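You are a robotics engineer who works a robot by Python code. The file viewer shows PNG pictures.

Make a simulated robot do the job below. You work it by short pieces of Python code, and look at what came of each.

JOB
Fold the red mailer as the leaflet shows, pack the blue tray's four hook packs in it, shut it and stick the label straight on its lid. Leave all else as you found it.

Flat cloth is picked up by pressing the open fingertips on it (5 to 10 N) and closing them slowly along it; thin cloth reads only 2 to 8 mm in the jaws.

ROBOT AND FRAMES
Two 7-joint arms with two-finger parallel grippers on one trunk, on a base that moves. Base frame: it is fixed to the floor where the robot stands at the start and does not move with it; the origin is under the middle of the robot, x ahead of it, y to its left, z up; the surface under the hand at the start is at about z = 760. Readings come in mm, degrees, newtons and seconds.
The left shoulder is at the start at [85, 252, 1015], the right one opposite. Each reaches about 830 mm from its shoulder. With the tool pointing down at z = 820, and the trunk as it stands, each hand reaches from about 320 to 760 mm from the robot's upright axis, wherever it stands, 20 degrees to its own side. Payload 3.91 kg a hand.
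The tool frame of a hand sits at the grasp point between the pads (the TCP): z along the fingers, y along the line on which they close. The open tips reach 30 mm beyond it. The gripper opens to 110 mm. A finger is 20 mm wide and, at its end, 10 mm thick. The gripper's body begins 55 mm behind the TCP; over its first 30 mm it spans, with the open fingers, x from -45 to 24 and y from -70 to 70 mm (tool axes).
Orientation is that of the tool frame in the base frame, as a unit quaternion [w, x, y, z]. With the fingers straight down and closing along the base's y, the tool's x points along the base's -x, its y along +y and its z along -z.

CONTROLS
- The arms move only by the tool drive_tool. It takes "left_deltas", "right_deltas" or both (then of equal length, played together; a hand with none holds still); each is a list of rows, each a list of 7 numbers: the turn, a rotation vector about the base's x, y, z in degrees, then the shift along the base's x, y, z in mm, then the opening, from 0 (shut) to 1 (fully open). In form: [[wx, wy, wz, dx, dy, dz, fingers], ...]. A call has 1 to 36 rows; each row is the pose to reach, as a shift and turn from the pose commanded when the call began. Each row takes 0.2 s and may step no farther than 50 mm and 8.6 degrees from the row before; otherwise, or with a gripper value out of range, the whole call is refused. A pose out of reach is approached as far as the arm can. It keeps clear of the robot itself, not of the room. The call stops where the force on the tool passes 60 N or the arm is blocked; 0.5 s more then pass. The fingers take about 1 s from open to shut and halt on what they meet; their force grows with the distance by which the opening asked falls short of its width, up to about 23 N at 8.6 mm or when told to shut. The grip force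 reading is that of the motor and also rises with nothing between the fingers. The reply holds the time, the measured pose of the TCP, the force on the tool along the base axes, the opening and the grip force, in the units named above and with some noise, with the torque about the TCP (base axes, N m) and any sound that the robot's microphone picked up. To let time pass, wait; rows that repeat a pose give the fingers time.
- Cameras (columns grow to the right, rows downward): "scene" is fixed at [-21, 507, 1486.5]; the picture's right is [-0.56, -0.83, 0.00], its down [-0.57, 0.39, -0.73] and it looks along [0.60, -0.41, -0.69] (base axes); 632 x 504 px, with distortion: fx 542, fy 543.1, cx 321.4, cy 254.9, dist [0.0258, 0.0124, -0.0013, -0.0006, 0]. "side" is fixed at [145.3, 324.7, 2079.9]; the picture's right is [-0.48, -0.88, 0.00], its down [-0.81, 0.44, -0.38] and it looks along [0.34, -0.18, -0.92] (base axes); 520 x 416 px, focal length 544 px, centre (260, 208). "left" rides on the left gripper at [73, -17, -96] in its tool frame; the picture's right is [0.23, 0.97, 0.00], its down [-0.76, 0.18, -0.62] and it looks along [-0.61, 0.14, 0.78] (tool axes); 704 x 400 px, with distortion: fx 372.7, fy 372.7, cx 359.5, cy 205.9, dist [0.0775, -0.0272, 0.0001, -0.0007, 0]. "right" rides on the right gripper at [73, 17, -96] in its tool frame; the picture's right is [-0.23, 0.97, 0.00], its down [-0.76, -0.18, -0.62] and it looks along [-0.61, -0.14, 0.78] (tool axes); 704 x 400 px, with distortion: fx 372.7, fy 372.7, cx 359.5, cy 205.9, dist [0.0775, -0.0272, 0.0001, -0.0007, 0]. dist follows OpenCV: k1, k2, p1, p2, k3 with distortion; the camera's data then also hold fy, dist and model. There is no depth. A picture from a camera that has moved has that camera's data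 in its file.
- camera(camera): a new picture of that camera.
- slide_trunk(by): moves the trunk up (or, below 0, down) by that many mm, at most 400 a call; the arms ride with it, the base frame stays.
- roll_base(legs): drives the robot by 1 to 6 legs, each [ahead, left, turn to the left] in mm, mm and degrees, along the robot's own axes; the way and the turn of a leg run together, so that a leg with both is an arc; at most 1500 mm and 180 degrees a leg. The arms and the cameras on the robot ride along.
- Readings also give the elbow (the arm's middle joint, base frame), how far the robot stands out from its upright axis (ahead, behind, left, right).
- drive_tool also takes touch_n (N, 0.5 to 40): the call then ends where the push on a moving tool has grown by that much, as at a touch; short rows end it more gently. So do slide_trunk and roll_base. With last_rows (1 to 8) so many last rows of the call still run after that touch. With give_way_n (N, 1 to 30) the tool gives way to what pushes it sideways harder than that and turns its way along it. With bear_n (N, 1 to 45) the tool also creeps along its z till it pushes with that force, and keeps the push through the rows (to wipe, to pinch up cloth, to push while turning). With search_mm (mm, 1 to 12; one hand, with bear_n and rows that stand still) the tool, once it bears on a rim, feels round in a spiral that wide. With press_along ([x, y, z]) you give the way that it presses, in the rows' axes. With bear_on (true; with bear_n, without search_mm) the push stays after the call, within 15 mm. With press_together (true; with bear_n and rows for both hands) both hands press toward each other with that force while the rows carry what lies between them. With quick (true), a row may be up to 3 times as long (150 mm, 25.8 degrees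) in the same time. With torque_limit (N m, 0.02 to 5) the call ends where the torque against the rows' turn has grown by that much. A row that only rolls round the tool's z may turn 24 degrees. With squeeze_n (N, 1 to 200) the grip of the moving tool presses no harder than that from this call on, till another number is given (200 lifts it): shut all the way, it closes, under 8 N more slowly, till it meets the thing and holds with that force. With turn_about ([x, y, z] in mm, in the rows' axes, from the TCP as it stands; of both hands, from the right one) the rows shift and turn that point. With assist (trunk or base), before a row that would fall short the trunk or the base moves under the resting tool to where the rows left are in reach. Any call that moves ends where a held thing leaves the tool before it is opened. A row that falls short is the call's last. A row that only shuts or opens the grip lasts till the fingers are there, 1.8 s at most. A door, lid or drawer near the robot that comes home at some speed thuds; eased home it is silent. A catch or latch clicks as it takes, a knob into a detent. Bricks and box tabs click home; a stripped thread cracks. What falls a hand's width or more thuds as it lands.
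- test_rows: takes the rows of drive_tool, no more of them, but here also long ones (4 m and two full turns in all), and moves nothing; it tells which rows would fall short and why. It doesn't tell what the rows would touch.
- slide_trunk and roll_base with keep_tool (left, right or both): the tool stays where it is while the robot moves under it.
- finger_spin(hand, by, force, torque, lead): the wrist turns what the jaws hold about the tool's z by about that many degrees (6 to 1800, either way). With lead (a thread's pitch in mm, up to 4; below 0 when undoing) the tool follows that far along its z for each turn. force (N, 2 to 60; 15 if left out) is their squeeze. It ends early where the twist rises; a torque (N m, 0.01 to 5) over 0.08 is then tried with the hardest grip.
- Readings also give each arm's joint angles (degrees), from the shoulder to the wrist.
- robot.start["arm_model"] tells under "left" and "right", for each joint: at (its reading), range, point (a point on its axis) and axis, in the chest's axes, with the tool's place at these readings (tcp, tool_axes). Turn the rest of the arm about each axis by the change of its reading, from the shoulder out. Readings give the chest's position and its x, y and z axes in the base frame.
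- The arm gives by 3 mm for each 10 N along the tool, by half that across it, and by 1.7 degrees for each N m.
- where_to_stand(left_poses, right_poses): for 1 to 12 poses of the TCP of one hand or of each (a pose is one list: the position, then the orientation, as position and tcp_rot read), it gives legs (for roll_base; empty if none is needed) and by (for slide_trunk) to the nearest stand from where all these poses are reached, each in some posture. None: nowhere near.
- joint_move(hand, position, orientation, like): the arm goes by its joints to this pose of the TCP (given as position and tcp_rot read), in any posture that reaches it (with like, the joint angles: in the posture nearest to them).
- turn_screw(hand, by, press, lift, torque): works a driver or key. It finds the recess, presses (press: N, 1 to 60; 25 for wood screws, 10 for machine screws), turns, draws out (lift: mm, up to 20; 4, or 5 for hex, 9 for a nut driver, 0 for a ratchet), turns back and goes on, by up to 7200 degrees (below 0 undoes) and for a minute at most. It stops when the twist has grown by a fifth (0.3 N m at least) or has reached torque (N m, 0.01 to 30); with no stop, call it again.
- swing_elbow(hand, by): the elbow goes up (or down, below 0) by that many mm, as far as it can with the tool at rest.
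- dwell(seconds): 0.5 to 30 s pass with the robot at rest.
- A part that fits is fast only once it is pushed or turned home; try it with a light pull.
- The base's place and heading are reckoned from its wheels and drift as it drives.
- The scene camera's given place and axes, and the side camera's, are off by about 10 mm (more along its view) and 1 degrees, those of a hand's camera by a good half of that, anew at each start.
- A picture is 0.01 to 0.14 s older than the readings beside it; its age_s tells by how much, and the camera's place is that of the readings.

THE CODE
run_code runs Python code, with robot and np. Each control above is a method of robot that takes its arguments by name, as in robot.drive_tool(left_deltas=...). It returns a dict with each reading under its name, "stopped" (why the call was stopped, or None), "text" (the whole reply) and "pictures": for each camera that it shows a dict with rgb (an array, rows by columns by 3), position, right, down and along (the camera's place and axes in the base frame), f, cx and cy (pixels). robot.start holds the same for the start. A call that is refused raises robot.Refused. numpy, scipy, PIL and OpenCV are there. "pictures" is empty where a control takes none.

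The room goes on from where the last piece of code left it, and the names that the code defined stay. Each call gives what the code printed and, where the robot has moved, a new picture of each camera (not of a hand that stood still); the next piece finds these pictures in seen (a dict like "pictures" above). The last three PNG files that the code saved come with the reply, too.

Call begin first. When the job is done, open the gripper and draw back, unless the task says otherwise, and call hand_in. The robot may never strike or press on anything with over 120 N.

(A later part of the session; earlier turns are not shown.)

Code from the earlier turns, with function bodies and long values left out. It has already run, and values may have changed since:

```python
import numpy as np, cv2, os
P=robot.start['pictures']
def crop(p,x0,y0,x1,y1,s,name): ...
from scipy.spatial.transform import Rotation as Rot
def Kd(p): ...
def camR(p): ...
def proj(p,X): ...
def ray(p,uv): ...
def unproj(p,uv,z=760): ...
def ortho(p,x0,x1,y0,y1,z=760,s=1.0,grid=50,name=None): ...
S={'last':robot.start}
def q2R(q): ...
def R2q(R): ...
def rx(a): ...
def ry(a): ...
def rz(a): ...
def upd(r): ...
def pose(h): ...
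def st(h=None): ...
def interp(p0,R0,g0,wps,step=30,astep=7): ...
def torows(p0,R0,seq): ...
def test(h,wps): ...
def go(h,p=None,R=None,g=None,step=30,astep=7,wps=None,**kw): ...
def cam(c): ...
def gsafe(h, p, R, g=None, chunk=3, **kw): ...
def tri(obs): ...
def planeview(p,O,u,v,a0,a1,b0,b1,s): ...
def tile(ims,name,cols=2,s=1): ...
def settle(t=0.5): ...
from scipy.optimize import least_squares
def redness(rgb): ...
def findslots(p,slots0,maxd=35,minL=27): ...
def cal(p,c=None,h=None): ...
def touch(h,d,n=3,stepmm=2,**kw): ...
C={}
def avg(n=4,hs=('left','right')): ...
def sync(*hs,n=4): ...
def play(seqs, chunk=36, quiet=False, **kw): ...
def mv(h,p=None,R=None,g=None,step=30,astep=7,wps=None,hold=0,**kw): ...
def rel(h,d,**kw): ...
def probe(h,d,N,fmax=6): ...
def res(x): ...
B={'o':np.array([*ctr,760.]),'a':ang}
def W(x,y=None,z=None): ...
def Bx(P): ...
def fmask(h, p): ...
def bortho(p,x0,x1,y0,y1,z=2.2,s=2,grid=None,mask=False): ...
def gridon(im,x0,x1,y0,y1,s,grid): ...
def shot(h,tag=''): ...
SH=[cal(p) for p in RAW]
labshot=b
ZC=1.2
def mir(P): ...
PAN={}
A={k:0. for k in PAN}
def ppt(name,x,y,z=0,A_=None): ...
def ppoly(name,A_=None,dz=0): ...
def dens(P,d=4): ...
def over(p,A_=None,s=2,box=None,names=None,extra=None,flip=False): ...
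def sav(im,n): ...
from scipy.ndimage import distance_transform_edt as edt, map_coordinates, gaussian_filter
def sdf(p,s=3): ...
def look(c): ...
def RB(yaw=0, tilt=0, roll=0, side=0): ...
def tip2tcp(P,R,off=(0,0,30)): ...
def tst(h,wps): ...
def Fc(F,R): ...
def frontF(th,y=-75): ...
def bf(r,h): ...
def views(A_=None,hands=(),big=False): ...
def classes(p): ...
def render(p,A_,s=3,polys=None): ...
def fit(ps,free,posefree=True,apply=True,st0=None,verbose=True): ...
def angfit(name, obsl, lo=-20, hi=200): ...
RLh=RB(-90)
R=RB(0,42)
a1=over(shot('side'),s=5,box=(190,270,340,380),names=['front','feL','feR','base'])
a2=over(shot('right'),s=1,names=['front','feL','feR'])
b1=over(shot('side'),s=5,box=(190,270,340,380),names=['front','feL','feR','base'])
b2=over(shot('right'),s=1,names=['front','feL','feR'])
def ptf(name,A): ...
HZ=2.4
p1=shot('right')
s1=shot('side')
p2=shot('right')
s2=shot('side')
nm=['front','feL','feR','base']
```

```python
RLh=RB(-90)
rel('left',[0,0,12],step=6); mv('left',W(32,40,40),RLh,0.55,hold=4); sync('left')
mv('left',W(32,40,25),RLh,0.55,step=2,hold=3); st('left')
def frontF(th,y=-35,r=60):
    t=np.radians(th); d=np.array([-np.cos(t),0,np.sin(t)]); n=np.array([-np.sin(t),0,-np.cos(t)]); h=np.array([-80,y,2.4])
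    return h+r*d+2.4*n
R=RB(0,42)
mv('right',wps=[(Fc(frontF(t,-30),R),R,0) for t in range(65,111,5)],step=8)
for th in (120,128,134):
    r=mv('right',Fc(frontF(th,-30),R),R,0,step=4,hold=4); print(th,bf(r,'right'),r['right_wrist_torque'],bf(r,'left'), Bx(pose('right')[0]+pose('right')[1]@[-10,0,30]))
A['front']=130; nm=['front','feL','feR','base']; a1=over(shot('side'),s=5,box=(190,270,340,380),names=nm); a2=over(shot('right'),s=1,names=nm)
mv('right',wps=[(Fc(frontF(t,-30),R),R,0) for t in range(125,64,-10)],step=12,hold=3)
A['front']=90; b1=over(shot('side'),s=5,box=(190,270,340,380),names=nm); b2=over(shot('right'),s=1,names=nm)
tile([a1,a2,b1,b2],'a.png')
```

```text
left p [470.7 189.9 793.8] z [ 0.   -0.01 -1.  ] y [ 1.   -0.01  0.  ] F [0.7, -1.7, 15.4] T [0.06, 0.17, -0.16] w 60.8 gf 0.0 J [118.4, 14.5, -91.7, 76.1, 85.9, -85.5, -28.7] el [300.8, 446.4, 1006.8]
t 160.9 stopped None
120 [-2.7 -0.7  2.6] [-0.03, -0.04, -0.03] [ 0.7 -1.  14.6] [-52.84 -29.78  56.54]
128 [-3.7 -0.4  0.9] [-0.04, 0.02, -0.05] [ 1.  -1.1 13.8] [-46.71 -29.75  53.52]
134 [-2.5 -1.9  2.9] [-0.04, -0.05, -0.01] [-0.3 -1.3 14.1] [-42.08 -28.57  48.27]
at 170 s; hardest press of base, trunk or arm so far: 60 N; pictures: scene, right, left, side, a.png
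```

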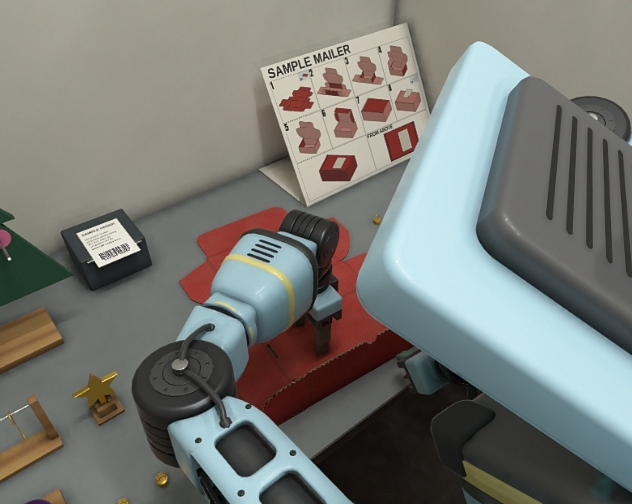

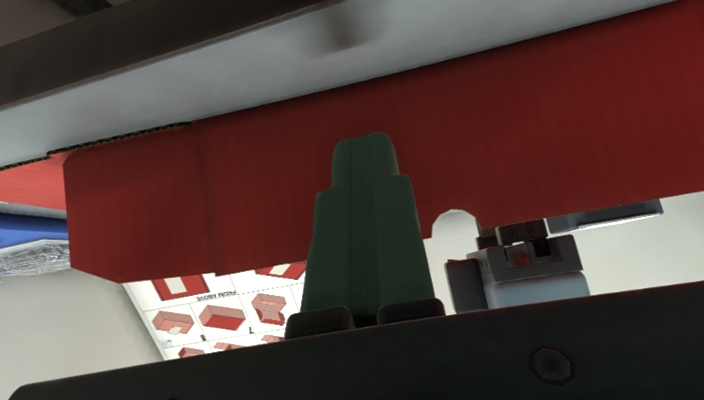

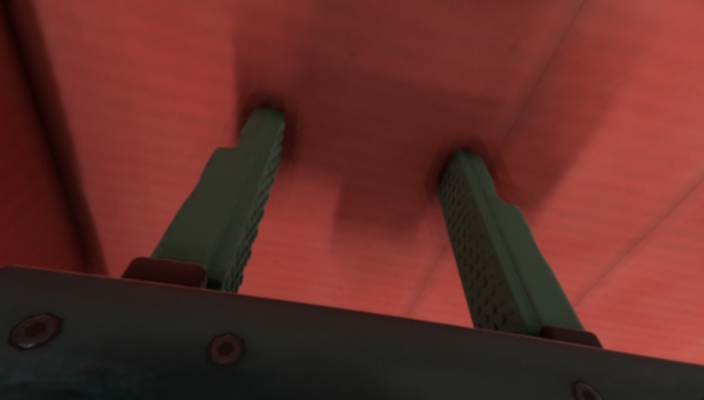

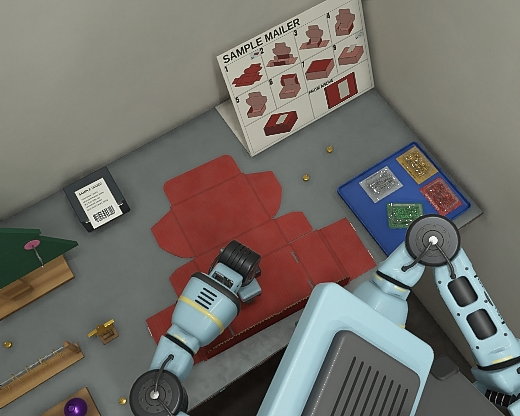

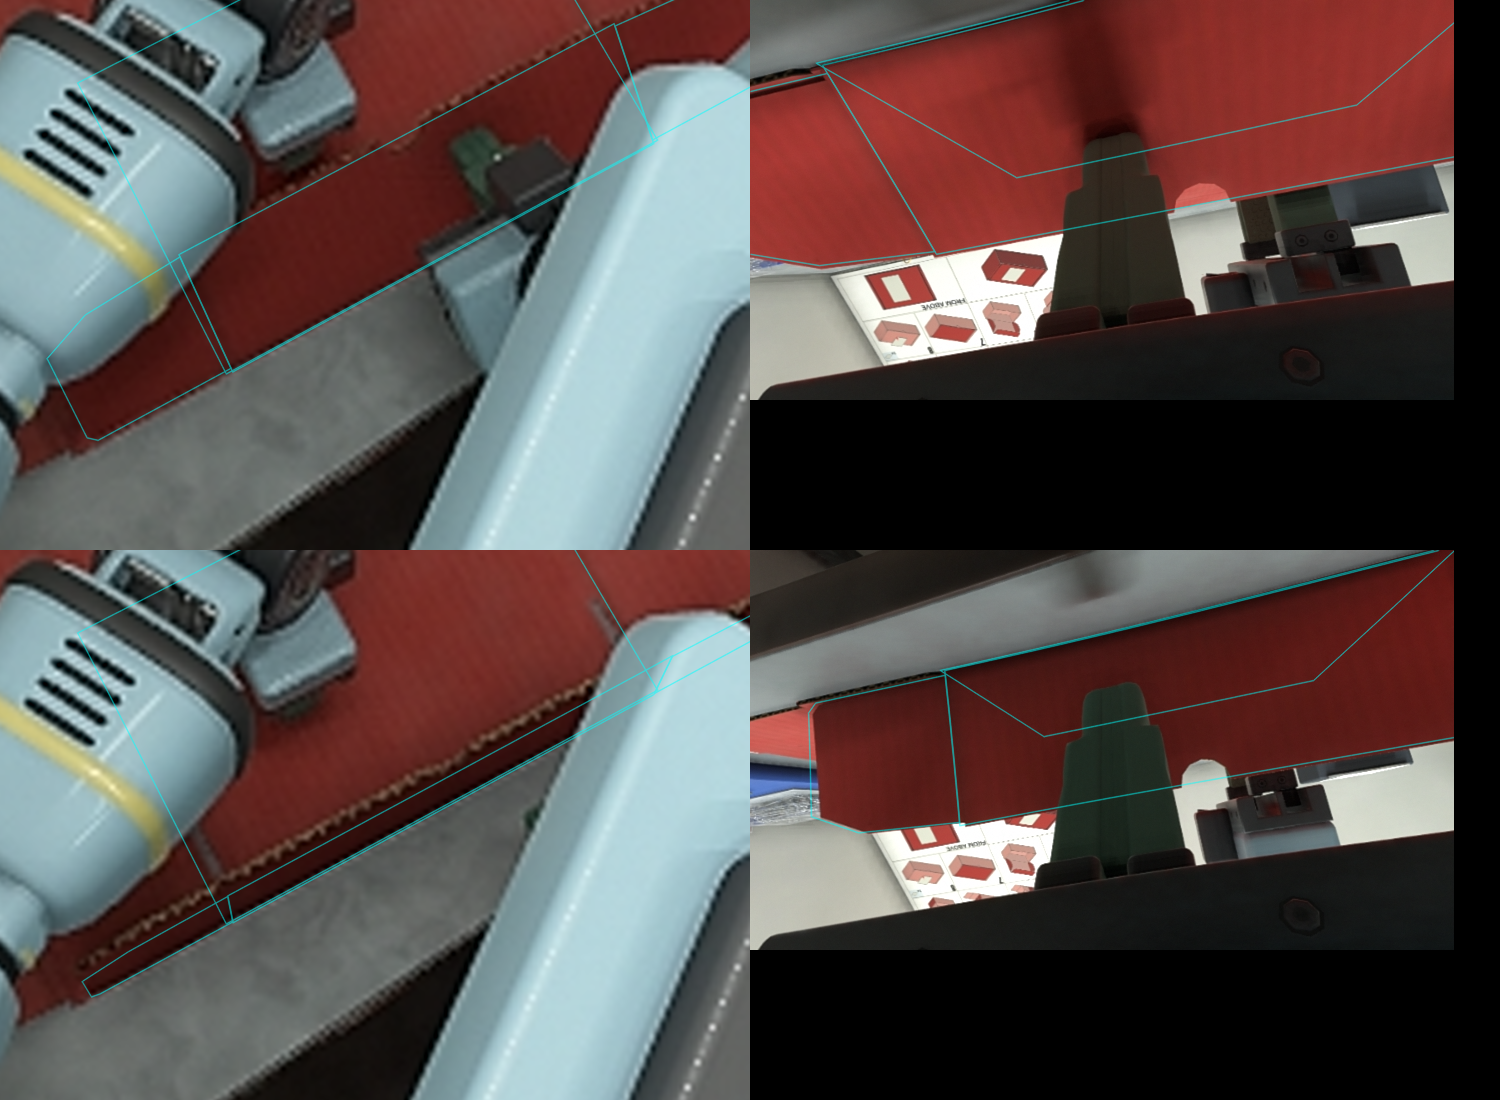

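```python
EDG={'front':[((-157.5,-116),(-157.5,-15)),((-157.5,15),(-157.5,116))]}
def free_edges(name):
    if name in EDG: return EDG[name]
    P=PAN[name][3]; E=[(P[i],P[i+1]) for i in range(len(P)-1)]
    if name=='lid' or name=='back' or name.startswith('side') or name.startswith('sp'): E=[E[0],E[2]]
    return E
def kids(name): return [name]+[k2 for k in PAN if PAN[k][0]==name for k2 in kids(k)]
def edge_pts(names,A_,dz):
    out=[]
    for nme in names:
        R,t=ptf(nme,A_)
        for a,b in free_edges(nme):
            a=np.array([*a,ZC+dz]);b=np.array([*b,ZC+dz]); n=max(2,int(np.linalg.norm(b-a)/3))
            out.append((a+(b-a)*((np.arange(n)+.5)/n)[:,None])@R.T+t)
    return np.vstack(out)
def gmag(p):
    if '_g' not in p:
        rd=gaussian_filter(redness(p['rgb']),0.8); gy,gx=np.gradient(rd); g=np.minimum(np.hypot(gx,gy),0.08)
        near=cv2.dilate((rd>0.25).astype(np.uint8),np.ones((5,5),np.uint8)); p['_g']=g*near
    return p['_g']
def escore(ps,names,A_):
    sc=0
    for dz in(-1.2,1.2):
        X=W(edge_pts(names,A_,dz))
        for p in ps:
            uv=proj(p,X); sc+=map_coordinates(gmag(p),[uv[:,1],uv[:,0]],order=1,mode='constant').mean()
    return sc
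def scan(ps,name,lo,hi,names=None,apply=True):
    names=names or kids(name); ths=np.arange(lo,hi+.1,.5); sc=np.array([escore(ps,names,{**A,name:t}) for t in ths])
    i=sc.argmax(); far=np.abs(ths-ths[i])>6
    print(name,'=',ths[i],'score %.3f'%sc[i],'next %.3f at %.0f'%((sc[far].max(),ths[far][sc[far].argmax()]) if far.any() else (0,0)))
    if apply: A[name]=float(ths[i])
    return ths[i]
scan([shot('side')],'front',70,110,['front']);scan([shot('right')],'front',70,110);scan([shot('scene')],'front',70,110)
R0=RB(0,0)
mv('right',Fc([-115,-90,105],R),R,0,step=20)
mv('right',tip2tcp(W(-70,-90,105),R0),R0,0,step=20); mv('right',tip2tcp(W(-52,-90,100),R0),R0,0,step=20); mv('right',tip2tcp(W(-52,-90,58),R0),R0,0,step=15,hold=2); sync('right')
def pullpt(th,y=-90,r=58):
    t=np.radians(th); return tip2tcp(W(-80-r*np.cos(t),y,2.4+r*np.sin(t)),R0,(10,0,30))
for th in (75,62):
    r=mv('right',wps=[(pullpt(t),R0,0) for t in np.linspace(95,th,5)],step=6,hold=4); print('pull',th,bf(r,'right'))
    scan([shot('right')],'front',40,110)
    r=mv('right',wps=[(pullpt(t),R0,0) for t in np.linspace(th,108,4)],step=10,hold=3)
    scan([shot('side')],'front',70,110,['front']);scan([shot('right')],'front',70,110);scan([shot('scene')],'front',70,110)
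views(hands=['right'])
```

```text
front = 93.5 score 0.121 next 0.119 at 82
front = 94.0 score 0.055 next 0.031 at 100
front = 92.5 score 0.067 next 0.036 at 99
pull 75 [ 0.9  0.7 -0.4]
front = 74.5 score 0.047 next 0.027 at 66
front = 85.0 score 0.117 next 0.042 at 104
front = 82.5 score 0.047 next 0.016 at 94
front = 81.0 score 0.067 next 0.035 at 88
pull 62 [1.1 0.3 0.4]
front = 62.0 score 0.029 next 0.009 at 68
front = 77.5 score 0.111 next 0.042 at 102
front = 77.0 score 0.024 next 0.013 at 110
front = 74.0 score 0.065 next 0.029 at 80
at 186 s; hardest press of base, trunk or arm so far: 60 N; pictures: scene, right, side, a.png, b.png
```

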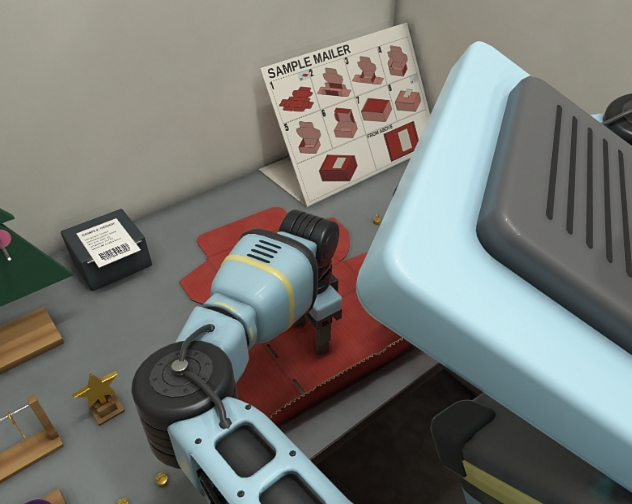

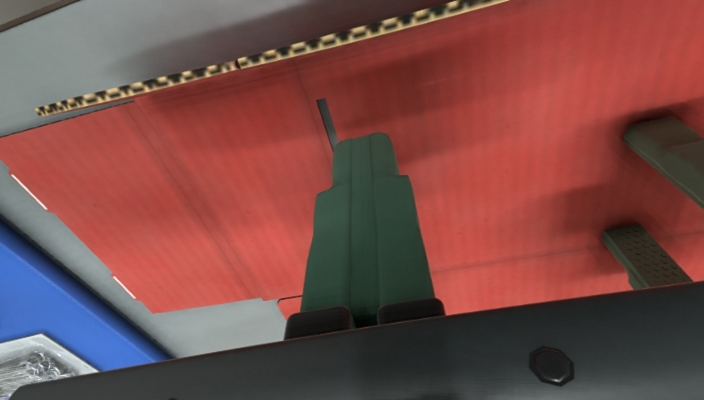

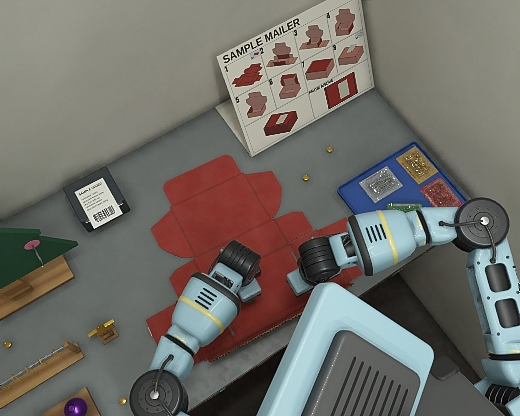

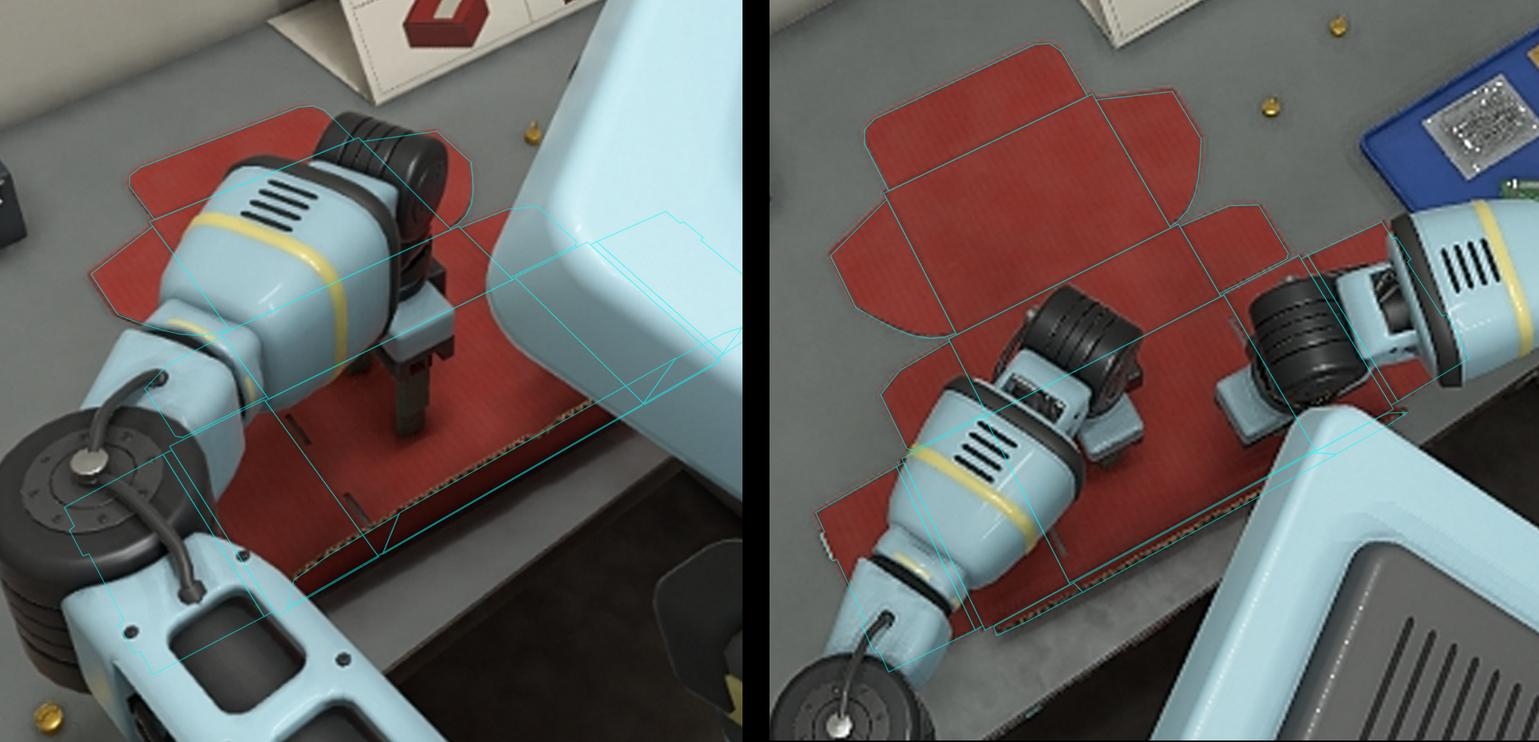

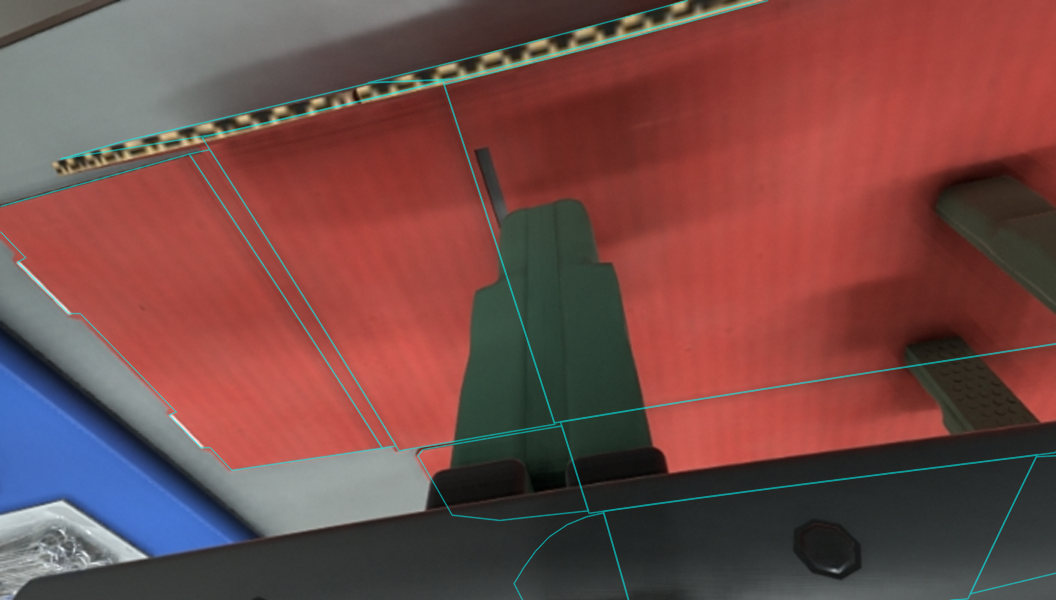

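```python
mv('right',tip2tcp(W(-60,-90,100),R0),R0,0,step=20); mv('right',tip2tcp(W(-125,-90,100),R0),R0,0,step=20); mv('right',tip2tcp(W(-125,-80,62),R0),R0,0,step=15,hold=2)
def pushpt(th,y=-80,r=60): return Fc(frontF(th,y,r),R0)
def meas(name,lo,hi,cams,names=None):
    return scan([shot(c) for c in cams],name,lo,hi,names)
for th,T in ((105,0),(105,20),(115,0)):
    r=mv('right',wps=[(pushpt(t),R0,0) for t in np.linspace(75,th,6)],step=8,hold=4); print('push',th,T,bf(r,'right'))
    meas('front',80,130,['scene','right'])
    if T:
        r=settle(T); print(bf(r,'right'))
    r=mv('right',wps=[(pushpt(t),R0,0) for t in np.linspace(th,62,5)],step=12,hold=3)
    meas('front',70,110,['scene','right']); meas('front',70,110,['side'],['front'])
```

```text
push 105 0 [-1.2  0.4  1.1]
front = 103.0 score 0.090 next 0.047 at 96
front = 85.5 score 0.100 next 0.049 at 92
front = 90.0 score 0.102 next 0.099 at 82
push 105 20 [-0.9 -0.  -0.8]
front = 103.5 score 0.091 next 0.050 at 97
[-1.8 -0.5 -0.5]
front = 85.0 score 0.101 next 0.052 at 92
front = 90.0 score 0.100 next 0.099 at 82
push 115 0 [-2.1  0.7  1.7]
front = 113.5 score 0.076 next 0.048 at 120
front = 85.0 score 0.098 next 0.050 at 92
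front = 81.5 score 0.099 next 0.098 at 90
at 223 s; hardest press of base, trunk or arm so far: 60 N; pictures: scene, right, side
```

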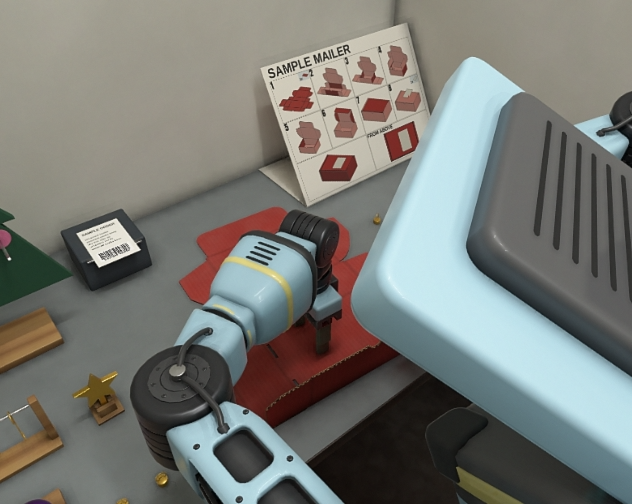

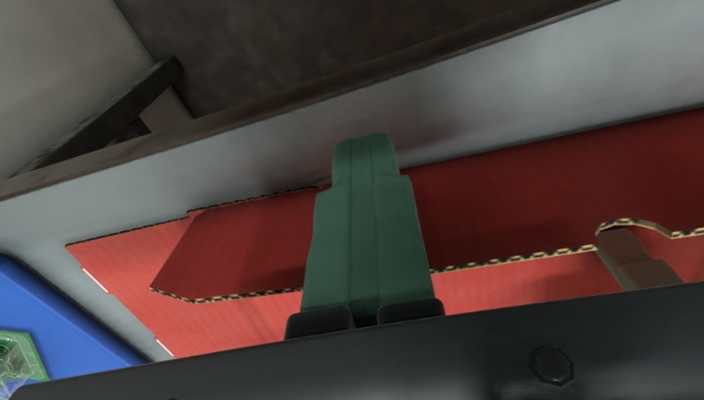

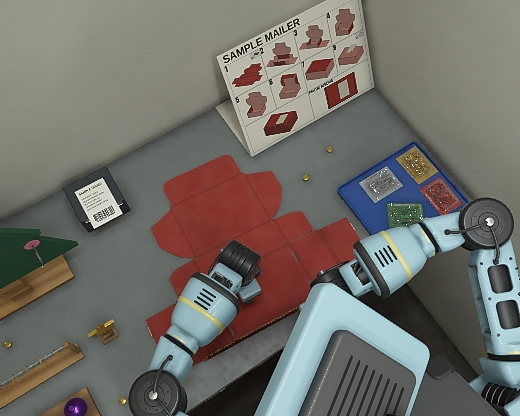

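```python
mv('right',pushpt(62,-92),R0,0)
r=mv('right',wps=[(pushpt(t,-92),R0,0) for t in np.linspace(75,133,10)],step=8,hold=4); print(bf(r,'right'))
meas('front',100,150,['scene','right'])
r=mv('right',wps=[(pushpt(t,-92),R0,0) for t in np.linspace(133,62,6)],step=12,hold=3)
meas('front',70,110,['scene','right'])
mv('right',tip2tcp(W(-115,-92,120),R0),R0,0); mv('right',tip2tcp(W(-40,-170,150),R0),R0,0,chunk=4); st()
views()
```

```text
[-3.6 -0.3  2.2]
front = 135.0 score 0.055 next 0.053 at 142
front = 92.5 score 0.092 next 0.052 at 99
left p [470.7 190.1 793.8] z [ 0.   -0.01 -1.  ] y [ 1. -0.  0.] F [-0.2, -0.5, 14.5] T [0.05, 0.2, -0.01] w 60.8 gf 0.0 J [121.7, 15.2, -90.3, 78.1, 87.2, -87.9, -27.4] el [303.6, 449.3, 991.9]
right p [394.5 -24.  940.4] z [-0. -0. -1.] y [ 0.  1. -0.] F [-0.1, 0.5, -0.1] T [-0.03, -0.03, 0.01] w 0.0 gf 18.2 J [149.0, 37.0, -100.9, 103.5, 109.3, -89.5, 64.9] el [237.5, -287.9, 1121.4]
t 232.7 stopped None
at 233 s; hardest press of base, trunk or arm so far: 60 N; pictures: scene, right, side, a.png
```

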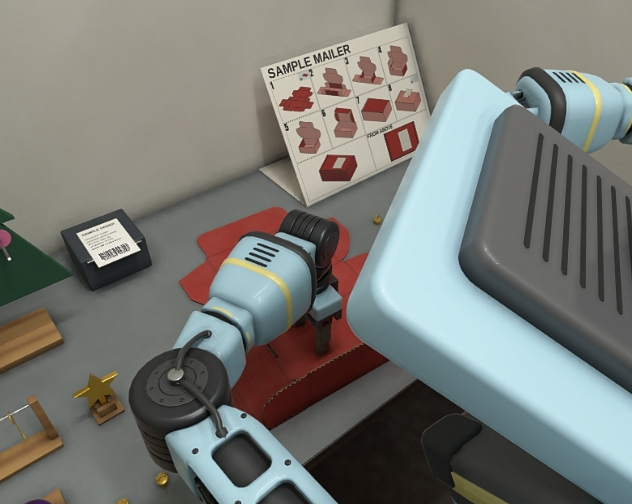

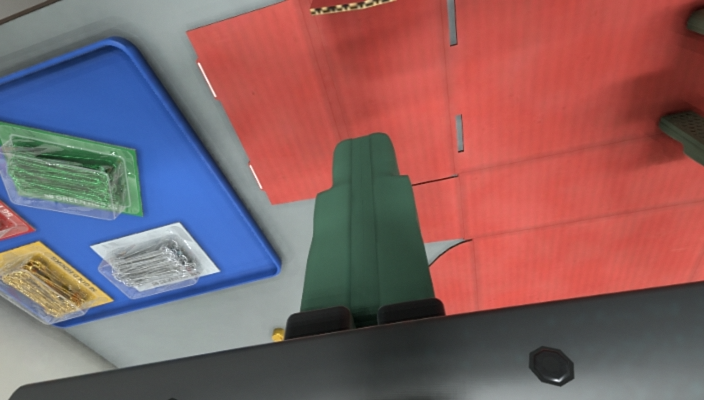

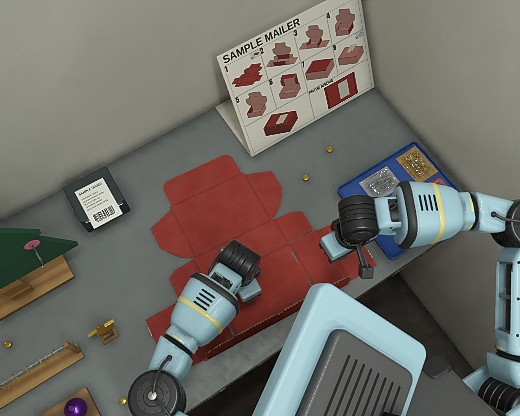

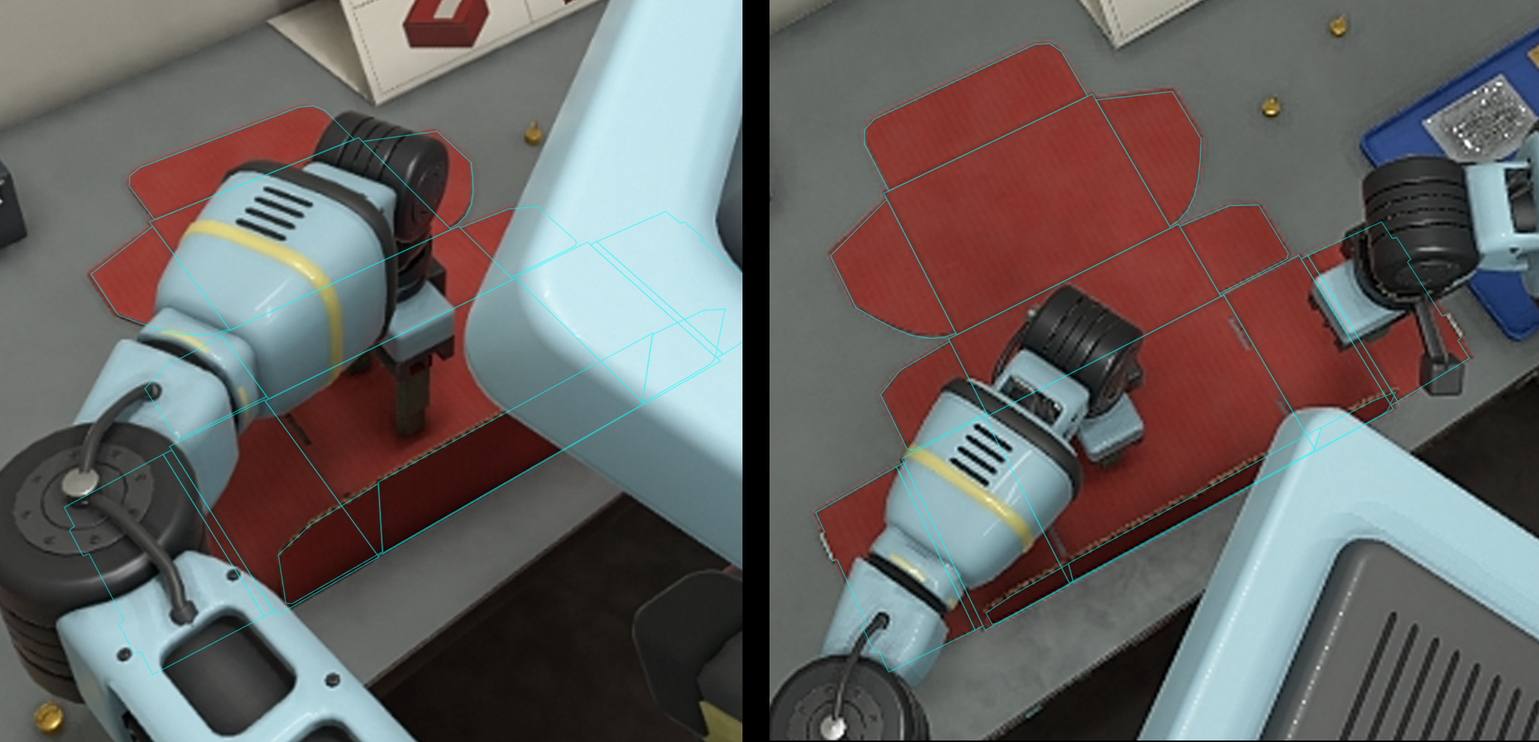

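```python
acc=0;wt=0;Bs=dict(B); B.update(o=np.array([0,0,760.]),a=0)
p0=dict(P['side']);p0['hand']='side'
for p in SH+[labshot]:
    im,w=bortho(p,220,950,-480,760,z=0,s=1.2,mask=True); w=w*1e18; acc=acc+im*w[...,None]; wt=wt+w
im=bortho(shot('side'),220,950,-480,760,z=0,s=1.2); acc=acc+im*1e-5; wt=wt+1e-5
sav(gridon((acc/wt[...,None]).astype(np.uint8),220,950,-480,760,1.2,50),'a.png')
B.update(Bs)
REF={'scene':shot('scene'),'side':shot('side')}
```

```text
at 233 s; hardest press of base, trunk or arm so far: 60 N; pictures: a.png
```

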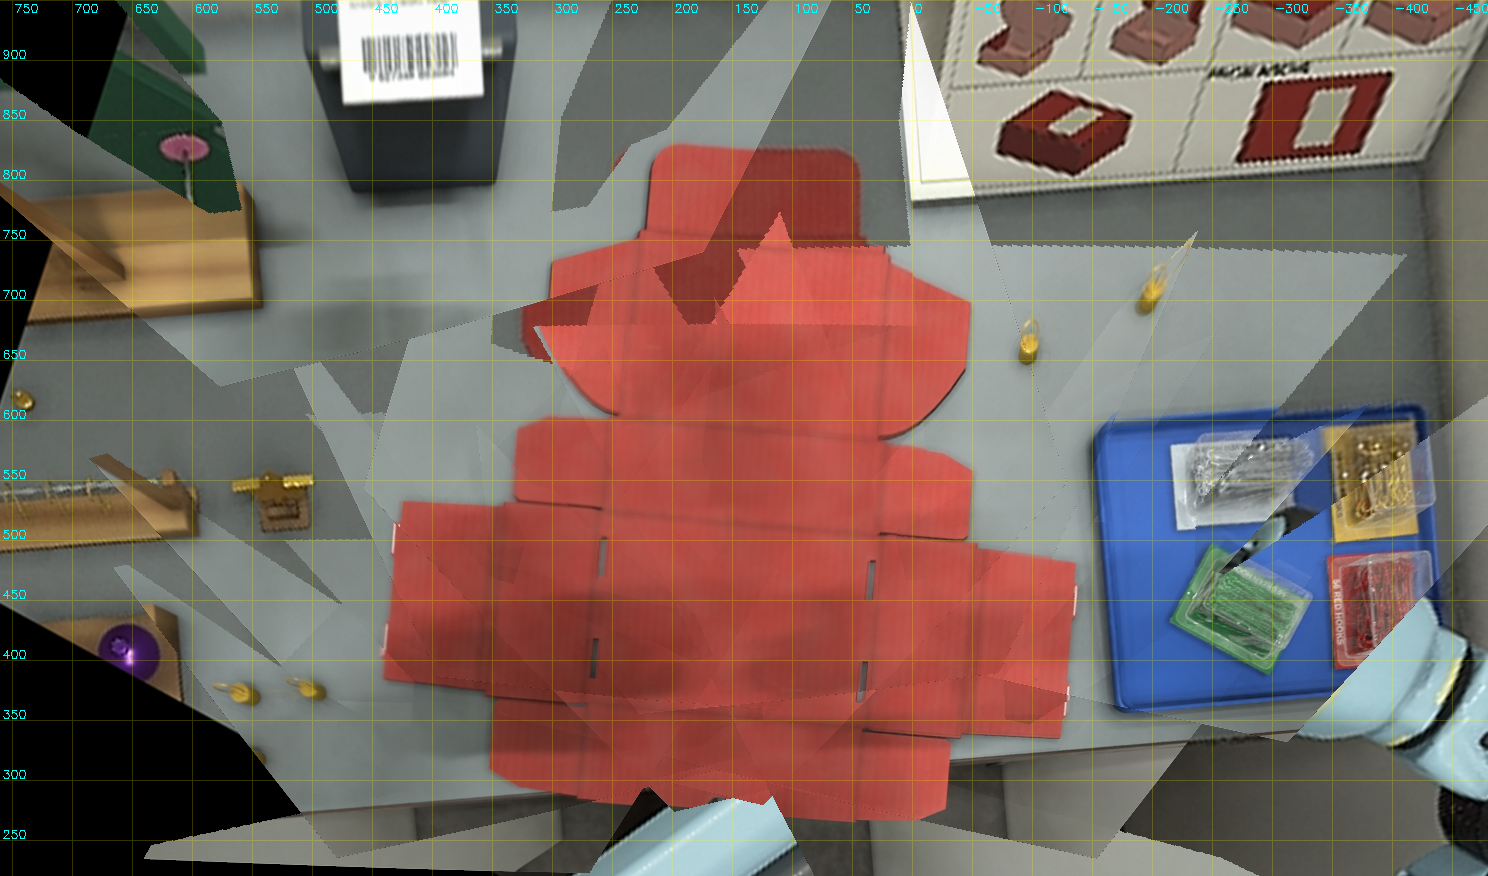

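```python
def boxpts(x0,x1,y0,y1,z0,z1,d):
    f=lambda a,b:np.linspace(a,b,max(2,int(abs(b-a)/d)+1))
    X,Y,Z=np.meshgrid(f(x0,x1),f(y0,y1),f(z0,z1),indexing='ij'); m=np.zeros(X.shape,bool)
    m[[0,-1]]=True;m[:,[0,-1]]=True;m[:,:,[0,-1]]=True
    return np.c_[X[m],Y[m],Z[m]]
_F=np.vstack([boxpts(-10,10,0,10,10,30,1.5),boxpts(-10.5,10.5,0,14.5,-35,10,2),boxpts(-13,13,0,17,-55,-35,3)])
def _cyl(r,z0,z1):
    a=np.linspace(0,2*np.pi,40,endpoint=False); return np.array([[r*np.cos(t),r*np.sin(t),z] for t in a for z in np.arange(z0,z1+1,6)])
_BD=np.vstack([boxpts(-45,24,-70,70,-95,-55,4),_cyl(42,-140,-95),_cyl(56,-240,-140)])
def cloud(h,g,part='all'):
    w=55*g; s_=1 if h=='right' else -1
    fp=_F+[0,w,0]; fm=_F*[1,-1,1]-[0,w,0]
    if part=='f+': return fp
    if part=='f-': return fm
    if part=='fing': return np.vstack([fp,fm])
    bd=np.vstack([_BD,boxpts(55,97,s_*17-24,s_*17+24,-125,-85,5),boxpts(35,60,s_*12-10,s_*12+10,-135,-110,5)])
    return bd if part=='body' else np.vstack([fp,fm,bd])
from matplotlib.path import Path as _P
```

```text
Traceback (most recent call last):
  File "code32", line 19, in <module>
    from matplotlib.path import Path as _P
ModuleNotFoundError: No module named 'matplotlib'
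at 233 s; hardest press of base, trunk or arm so far: 60 N; pictures: none, as the robot has not moved
```

```python
def pdist2(Q,poly):
    # signed distance of 2D points to polygon (neg inside)
    P=np.array(poly,float); a=P; b=np.roll(P,-1,0); ab=b-a
    t=np.clip(((Q[:,None]-a)*ab).sum(2)/(ab*ab).sum(1),0,1); d=np.linalg.norm(Q[:,None]-a-t[...,None]*ab,axis=2).min(1)
    x,y=Q[:,0:1],Q[:,1:2]; c=((a[:,1]>y)!=(b[:,1]>y))&(x<ab[:,0]*(y-a[:,1])/(ab[:,1]+1e-12)+a[:,0])
    return np.where(c.sum(1)%2==1,-d,d)
def loc(name,Xw,A_):
    R,t=ptf(name,A_); L=(Bx(Xw)-t)@R; L[:,2]-=ZC; return L
def clear(h,p,R,g,A_=None,part='all',names=None,lim=15):
    X=cloud(h,g,part)@R.T+p; out={}
    for k in (PAN if names is None else names):
        L=loc(k,X,A_ or A); m=np.abs(L[:,2])<lim+2
        if m.any():
            d=np.hypot(np.maximum(pdist2(L[m,:2],PAN[k][3]),0),np.maximum(np.abs(L[m,2])-1.2,0)).min()
            if d<lim: out[k]=round(float(d),1)
    on=X[:,0]>310-0.069*X[:,1]
    if on.any() and X[on,2].min()-760<lim: out['table']=round(float(X[on,2].min()-760),1)
    return out
from scipy.spatial import cKDTree
def hdist(pl,Rl,gl,pr,Rr,gr):
    return round(float(cKDTree(cloud('left',gl)[::3]@Rl.T+pl).query(cloud('right',gr)[::3]@Rr.T+pr)[0].min()),1)
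def seat(h,p,R,g,names,A_,side=-1,part='fing'):
    # shift the hand along the first panel's normal till it just touches the outer (side=-1) or inner (+1) face
    X=cloud(h,g,part)@R.T+p; L=loc(names[0],X,A_); m=np.zeros(len(X),bool)
    for k in names: m|=pdist2(L[:,:2],PAN[k][3])<=0
    n=rz(B['a'])@ptf(names[0],A_)[0][:,2]
    return p+n*(side*1.2-(L[m,2].max() if side<0 else L[m,2].min()))
RLh=RB(-90)
rel('left',[0,0,12],step=6); mv('left',W(0,40,42),RLh,0.55,hold=1); mv('left',W(0,40,42),RLh,1,hold=4); sync('left')
print(clear('left',W(0,40,32.4),RLh,1))
r=mv('left',W(0,40,28),RLh,1,step=2,hold=3); st('left')
Bn={'o':np.array([334.,160,760]),'a':3.9}
Bo=dict(B); wps=[]
for t in np.linspace(0,1,13)[1:]:
    B.update(o=Bo['o']+(Bn['o']-Bo['o'])*t,a=Bo['a']+(Bn['a']-Bo['a'])*t); wps.append((W(0,40,28),RB(-90),1))
r=mv('left',wps=wps,step=5,hold=3); st('left')
fit([shot('scene'),shot('side')],[]); views()
```

```text
{'base': 0.0, 'front': 4.7, 'back': 15.0, 'table': 2.4}
left p [438.4 190.  792.5] z [ 0.  0. -1.] y [ 1.   -0.01 -0.  ] F [0.3, 3.5, 9.5] T [0.09, 0.05, 0.02] w 109.8 gf 0.0 J [121.1, 17.8, -89.8, 86.8, 86.3, -88.9, -21.6] el [300.9, 466.2, 994.0]
t 240.3 stopped None
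left p [333.2 199.5 792.6] z [ 0.  0. -1.] y [1.   0.07 0.  ] F [4.5, -1.3, 11.5] T [-0.07, 0.12, 0.01] w 109.4 gf 0.0 J [120.5, 25.0, -90.9, 112.4, 85.2, -89.0, 1.2] el [288.0, 503.7, 994.6]
t 245.8 stopped None
fit 8259 -> 6316 o [348.  156.5 760. ] a 4.5 {}
at 246 s; hardest press of base, trunk or arm so far: 60 N; pictures: scene, left, side, a.png
```

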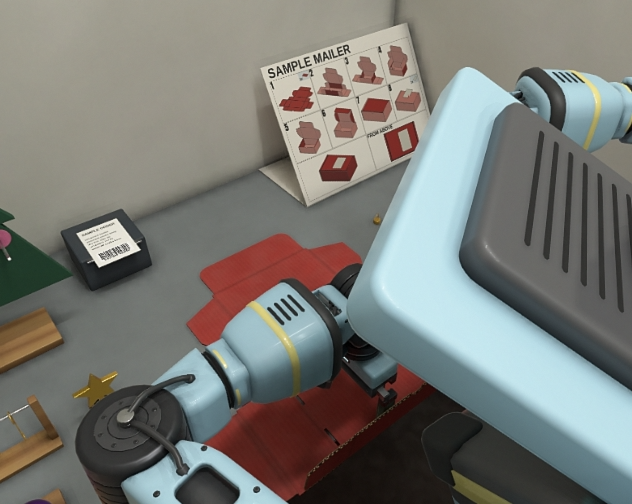

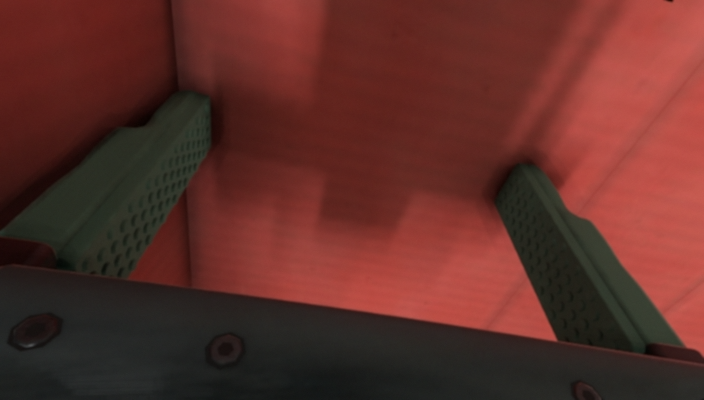

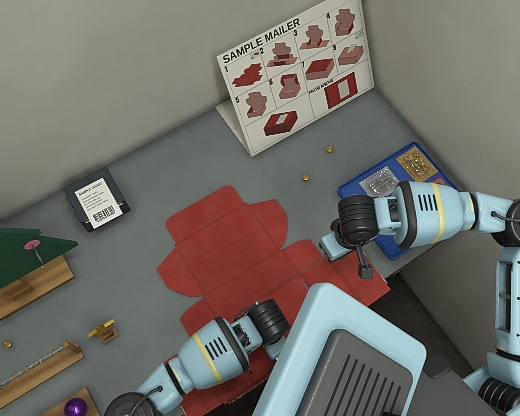

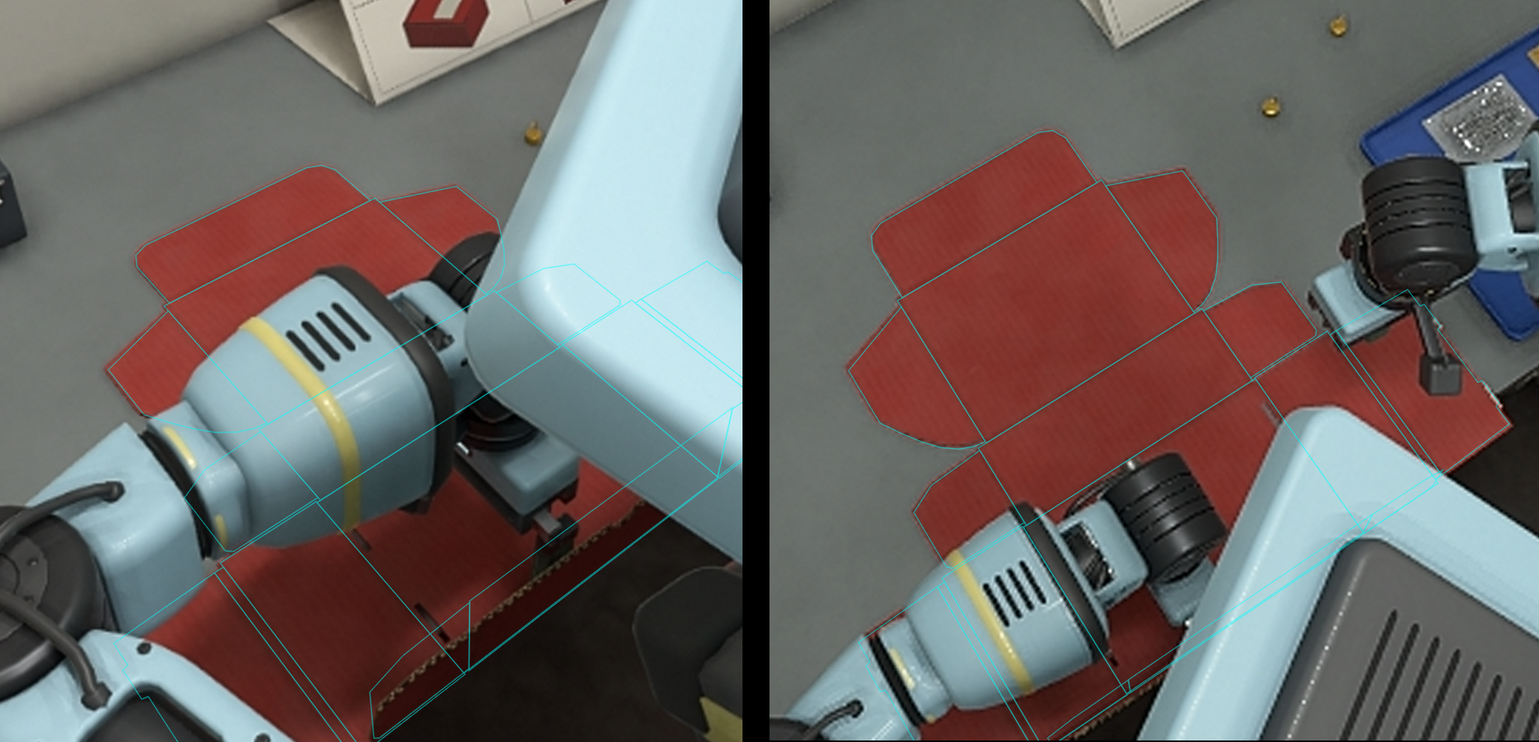

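```python
AM=robot.start['arm_model']
def chest():
    r=S['last']; return np.array(r['chest position'],float),np.array(r['chest axes'],float).T
def fk(h,q,ch=None):
    m=AM[h]; R=np.eye(3); t=np.zeros(3); pts=[]
    for i in range(7):
        P_=np.array(m['point'][i]); pts.append(R@P_+t); ax=np.array(m['axis'][i]); ax=ax/np.linalg.norm(ax)
        Ri=Rot.from_rotvec(np.radians(q[i]-m['at'][i])*ax).as_matrix(); t=t+R@(P_-Ri@P_); R=R@Ri
    c,Rc=ch or chest()
    return c+Rc@(R@np.array(m['tcp'])+t), Rc@R@np.array(m['tool_axes']).T, np.array(pts)@Rc.T+c
for h in('left','right'):
    p,R,pts=fk(h,S['last'][h+'_joint angles']); print(p,pose(h)[0],np.degrees(Rot.from_matrix(R@pose(h)[1].T).magnitude()),pts[3],S['last'][h+'_elbow'])
def ik(h,p,R,q0=None,ch=None,w=0.02):
    q0=np.array(S['last'][h+'_joint angles'] if q0 is None else q0,float); rg=np.array(AM[h]['range'])
    def f(q):
        a,b,_=fk(h,q,ch); return np.r_[a-p,np.degrees(Rot.from_matrix(b@R.T).as_rotvec())*3,(q-q0)*w]
    s=least_squares(f,np.clip(q0,rg[:,0]+.1,rg[:,1]-.1),bounds=(rg[:,0],rg[:,1]),max_nfev=60)
    return s.x,np.linalg.norm(s.fun[:6]),fk(h,s.x,ch)[2]
def iktrack(h,wps,show=True,q0=None):
    q=np.array(S['last'][h+'_joint angles'] if q0 is None else q0,float); p0,R0=C[h] if q0 is None else fk(h,q)[:2]
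    for p,R,g in wps:
        worst=0
        for a,b,_ in interp(p0,R0,0,[(p,R,0)],60,20): q,e,pts=ik(h,a,b,q); worst=max(worst,e)
        p0,R0=p,R
        if show: print('  q',q.round(0),'err',round(worst,1),'elbow',pts[3].round(0),'wrist',pts[5].round(0))
    return q
for yaw in(-90,-70):
    print(yaw)
    R1=RB(yaw,-50);R2=RB(yaw,-72)
    wps=[(tip2tcp(W(200,-200,100),R1),R1,0),(tip2tcp(W(255,-160,15),R1),R1,0),(tip2tcp(W(200,-120,100),R2),R2,0),(tip2tcp(W(90,-115,150),R2),R2,0),(tip2tcp(W(-10,-115,125),R2),R2,0)]
    iktrack('right',wps); tst('right',wps)
```

```text
[332.21 197.78 793.46] [333.2 199.5 792.6] 0.13222963086528883 [287.57 503.03 991.46] [288.0, 503.7, 994.6]
[394.96 -25.41 940.87] [395.5 -23.4 939.4] 0.06169599667015727 [ 238.73 -290.93 1125.63] [240.0, -287.8, 1124.5]
-90
  q [126.  32. -95.  50. 143. -77.  97.] err 0.0 elbow [ 276. -264. 1017.] wrist [ 576. -195. 1001.]
  q [117.   8. -94.  11. 143. -83.  82.] err 11.7 elbow [ 306. -133.  965.] wrist [ 611. -150.  919.]
  q [114.  28. -84.  50. 155. -71.  90.] err 0.0 elbow [ 280. -245.  961.] wrist [ 573. -156.  928.]
  q [117.  49. -85.  91. 153. -54. 102.] err 0.0 elbow [ 217. -345.  986.] wrist [ 463. -160.  978.]
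  q [114.  62. -88. 115. 150. -42. 103.] err 0.0 elbow [ 157. -395.  982.] wrist [ 363. -167.  953.]
right hand would fall short: row 3 (row 3: the arm is stretched; short by 30.0 mm and 0.0 degrees; another posture of the arm reaches the last pose; with assist the robot looks for a place from which the rows are in reach)
-70
  q [ 124.   11.  -94.   11.  140. -105.   72.] err 12.0 elbow [ 309. -150. 1010.] wrist [ 616. -181. 1004.]
  q [118.   7. -94.  11. 140. -88.  70.] err 49.2 elbow [ 307. -127.  971.] wrist [ 613. -138.  930.]
  q [ 116.    8.  -76.   11.  145. -103.   77.] err 36.1 elbow [ 307. -129.  973.] wrist [ 613. -142.  934.]
  q [112.  35. -74.  70. 149. -83.  97.] err 0.0 elbow [ 260. -283.  961.] wrist [ 533. -141.  978.]
  q [106.  50. -75.  99. 148. -70.  99.] err 0.0 elbow [ 202. -352.  947.] wrist [ 434. -149.  953.]
right hand would fall short: row 1, 2, 3 (row 1: the arm is stretched; short by 19.0 mm and 8.0 degrees; another posture of the arm reaches the last pose; with assist the robot looks for a place from which the rows are in reach)
at 246 s; hardest press of base, trunk or arm so far: 60 N; pictures: scene, side
```

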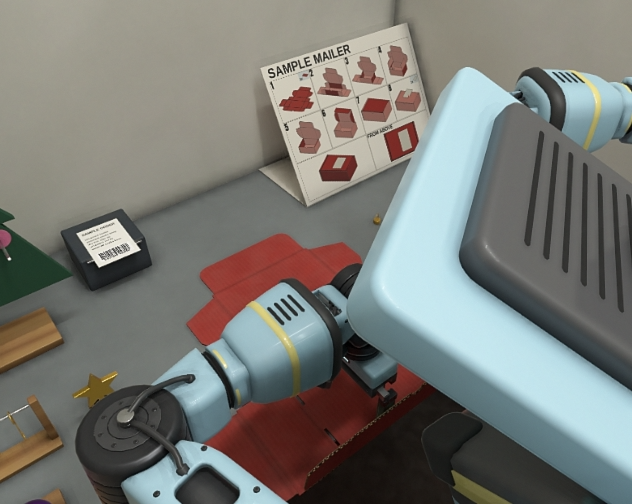

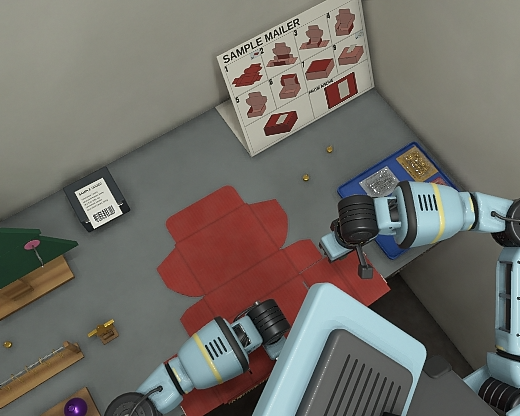

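```python
R1=RB(-105,-50)
wps=[(tip2tcp(W(150,-215,120),RB(-50,-20)),RB(-50,-20),0),(tip2tcp(W(225,-205,110),R1),R1,0),(tip2tcp(W(235,-200,50),R1),R1,0)]
iktrack('right',wps); tst('right',wps)
r=mv('right',wps=wps,chunk=4); st('right')
# seesaw
L0=(C['left'][0].copy(),C['left'][1].copy()); FUL=W(-49,0,0); AX=rz(B['a'])@np.array([0,-1.,0])
def rock(t): 
    Q=Rot.from_rotvec(np.radians(t)*AX).as_matrix(); return (FUL+Q@(L0[0]-FUL),Q@L0[1],1)
r=mv('left',wps=[rock(t) for t in np.arange(1,10.1,1)],hold=4); st('left')
views(hands=['right'])
```

```text
q [ 137.   25. -102.   55.  123.  -96.   76.] err 0.0 elbow [ 286. -226. 1077.] wrist [ 567. -100. 1087.]
  q [127.  36. -95.  59. 139. -63. 111.] err 0.0 elbow [ 263. -287. 1023.] wrist [ 558. -196. 1011.]
  q [121.  33. -95.  53. 140. -61. 105.] err 0.0 elbow [ 272. -270.  992.] wrist [ 567. -190.  951.]
every row is in reach
right p [593.4 -48.6 827.5] z [ 0.13  0.75 -0.64] y [ 0.98 -0.18 -0.  ] F [0.3, 0.2, -0.2] T [0.0, 0.03, -0.01] w 0.0 gf 18.1 J [118.2, 32.7, -91.6, 52.3, 137.2, -62.4, 104.9] el [270.8, -267.0, 985.8]
t 252.3 stopped None
left p [325.1 198.8 797.7] z [ 0.16  0.02 -0.99] y [0.98 0.07 0.16] F [1.8, 2.7, 12.7] T [-0.01, 0.45, -0.02] w 109.3 gf 0.1 J [121.1, 24.7, -93.2, 119.0, 75.7, -89.2, 8.5] el [289.6, 502.0, 1001.3]
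t 255.2 stopped None
at 255 s; hardest press of base, trunk or arm so far: 60 N; pictures: scene, right, left, side, a.png, b.png
```

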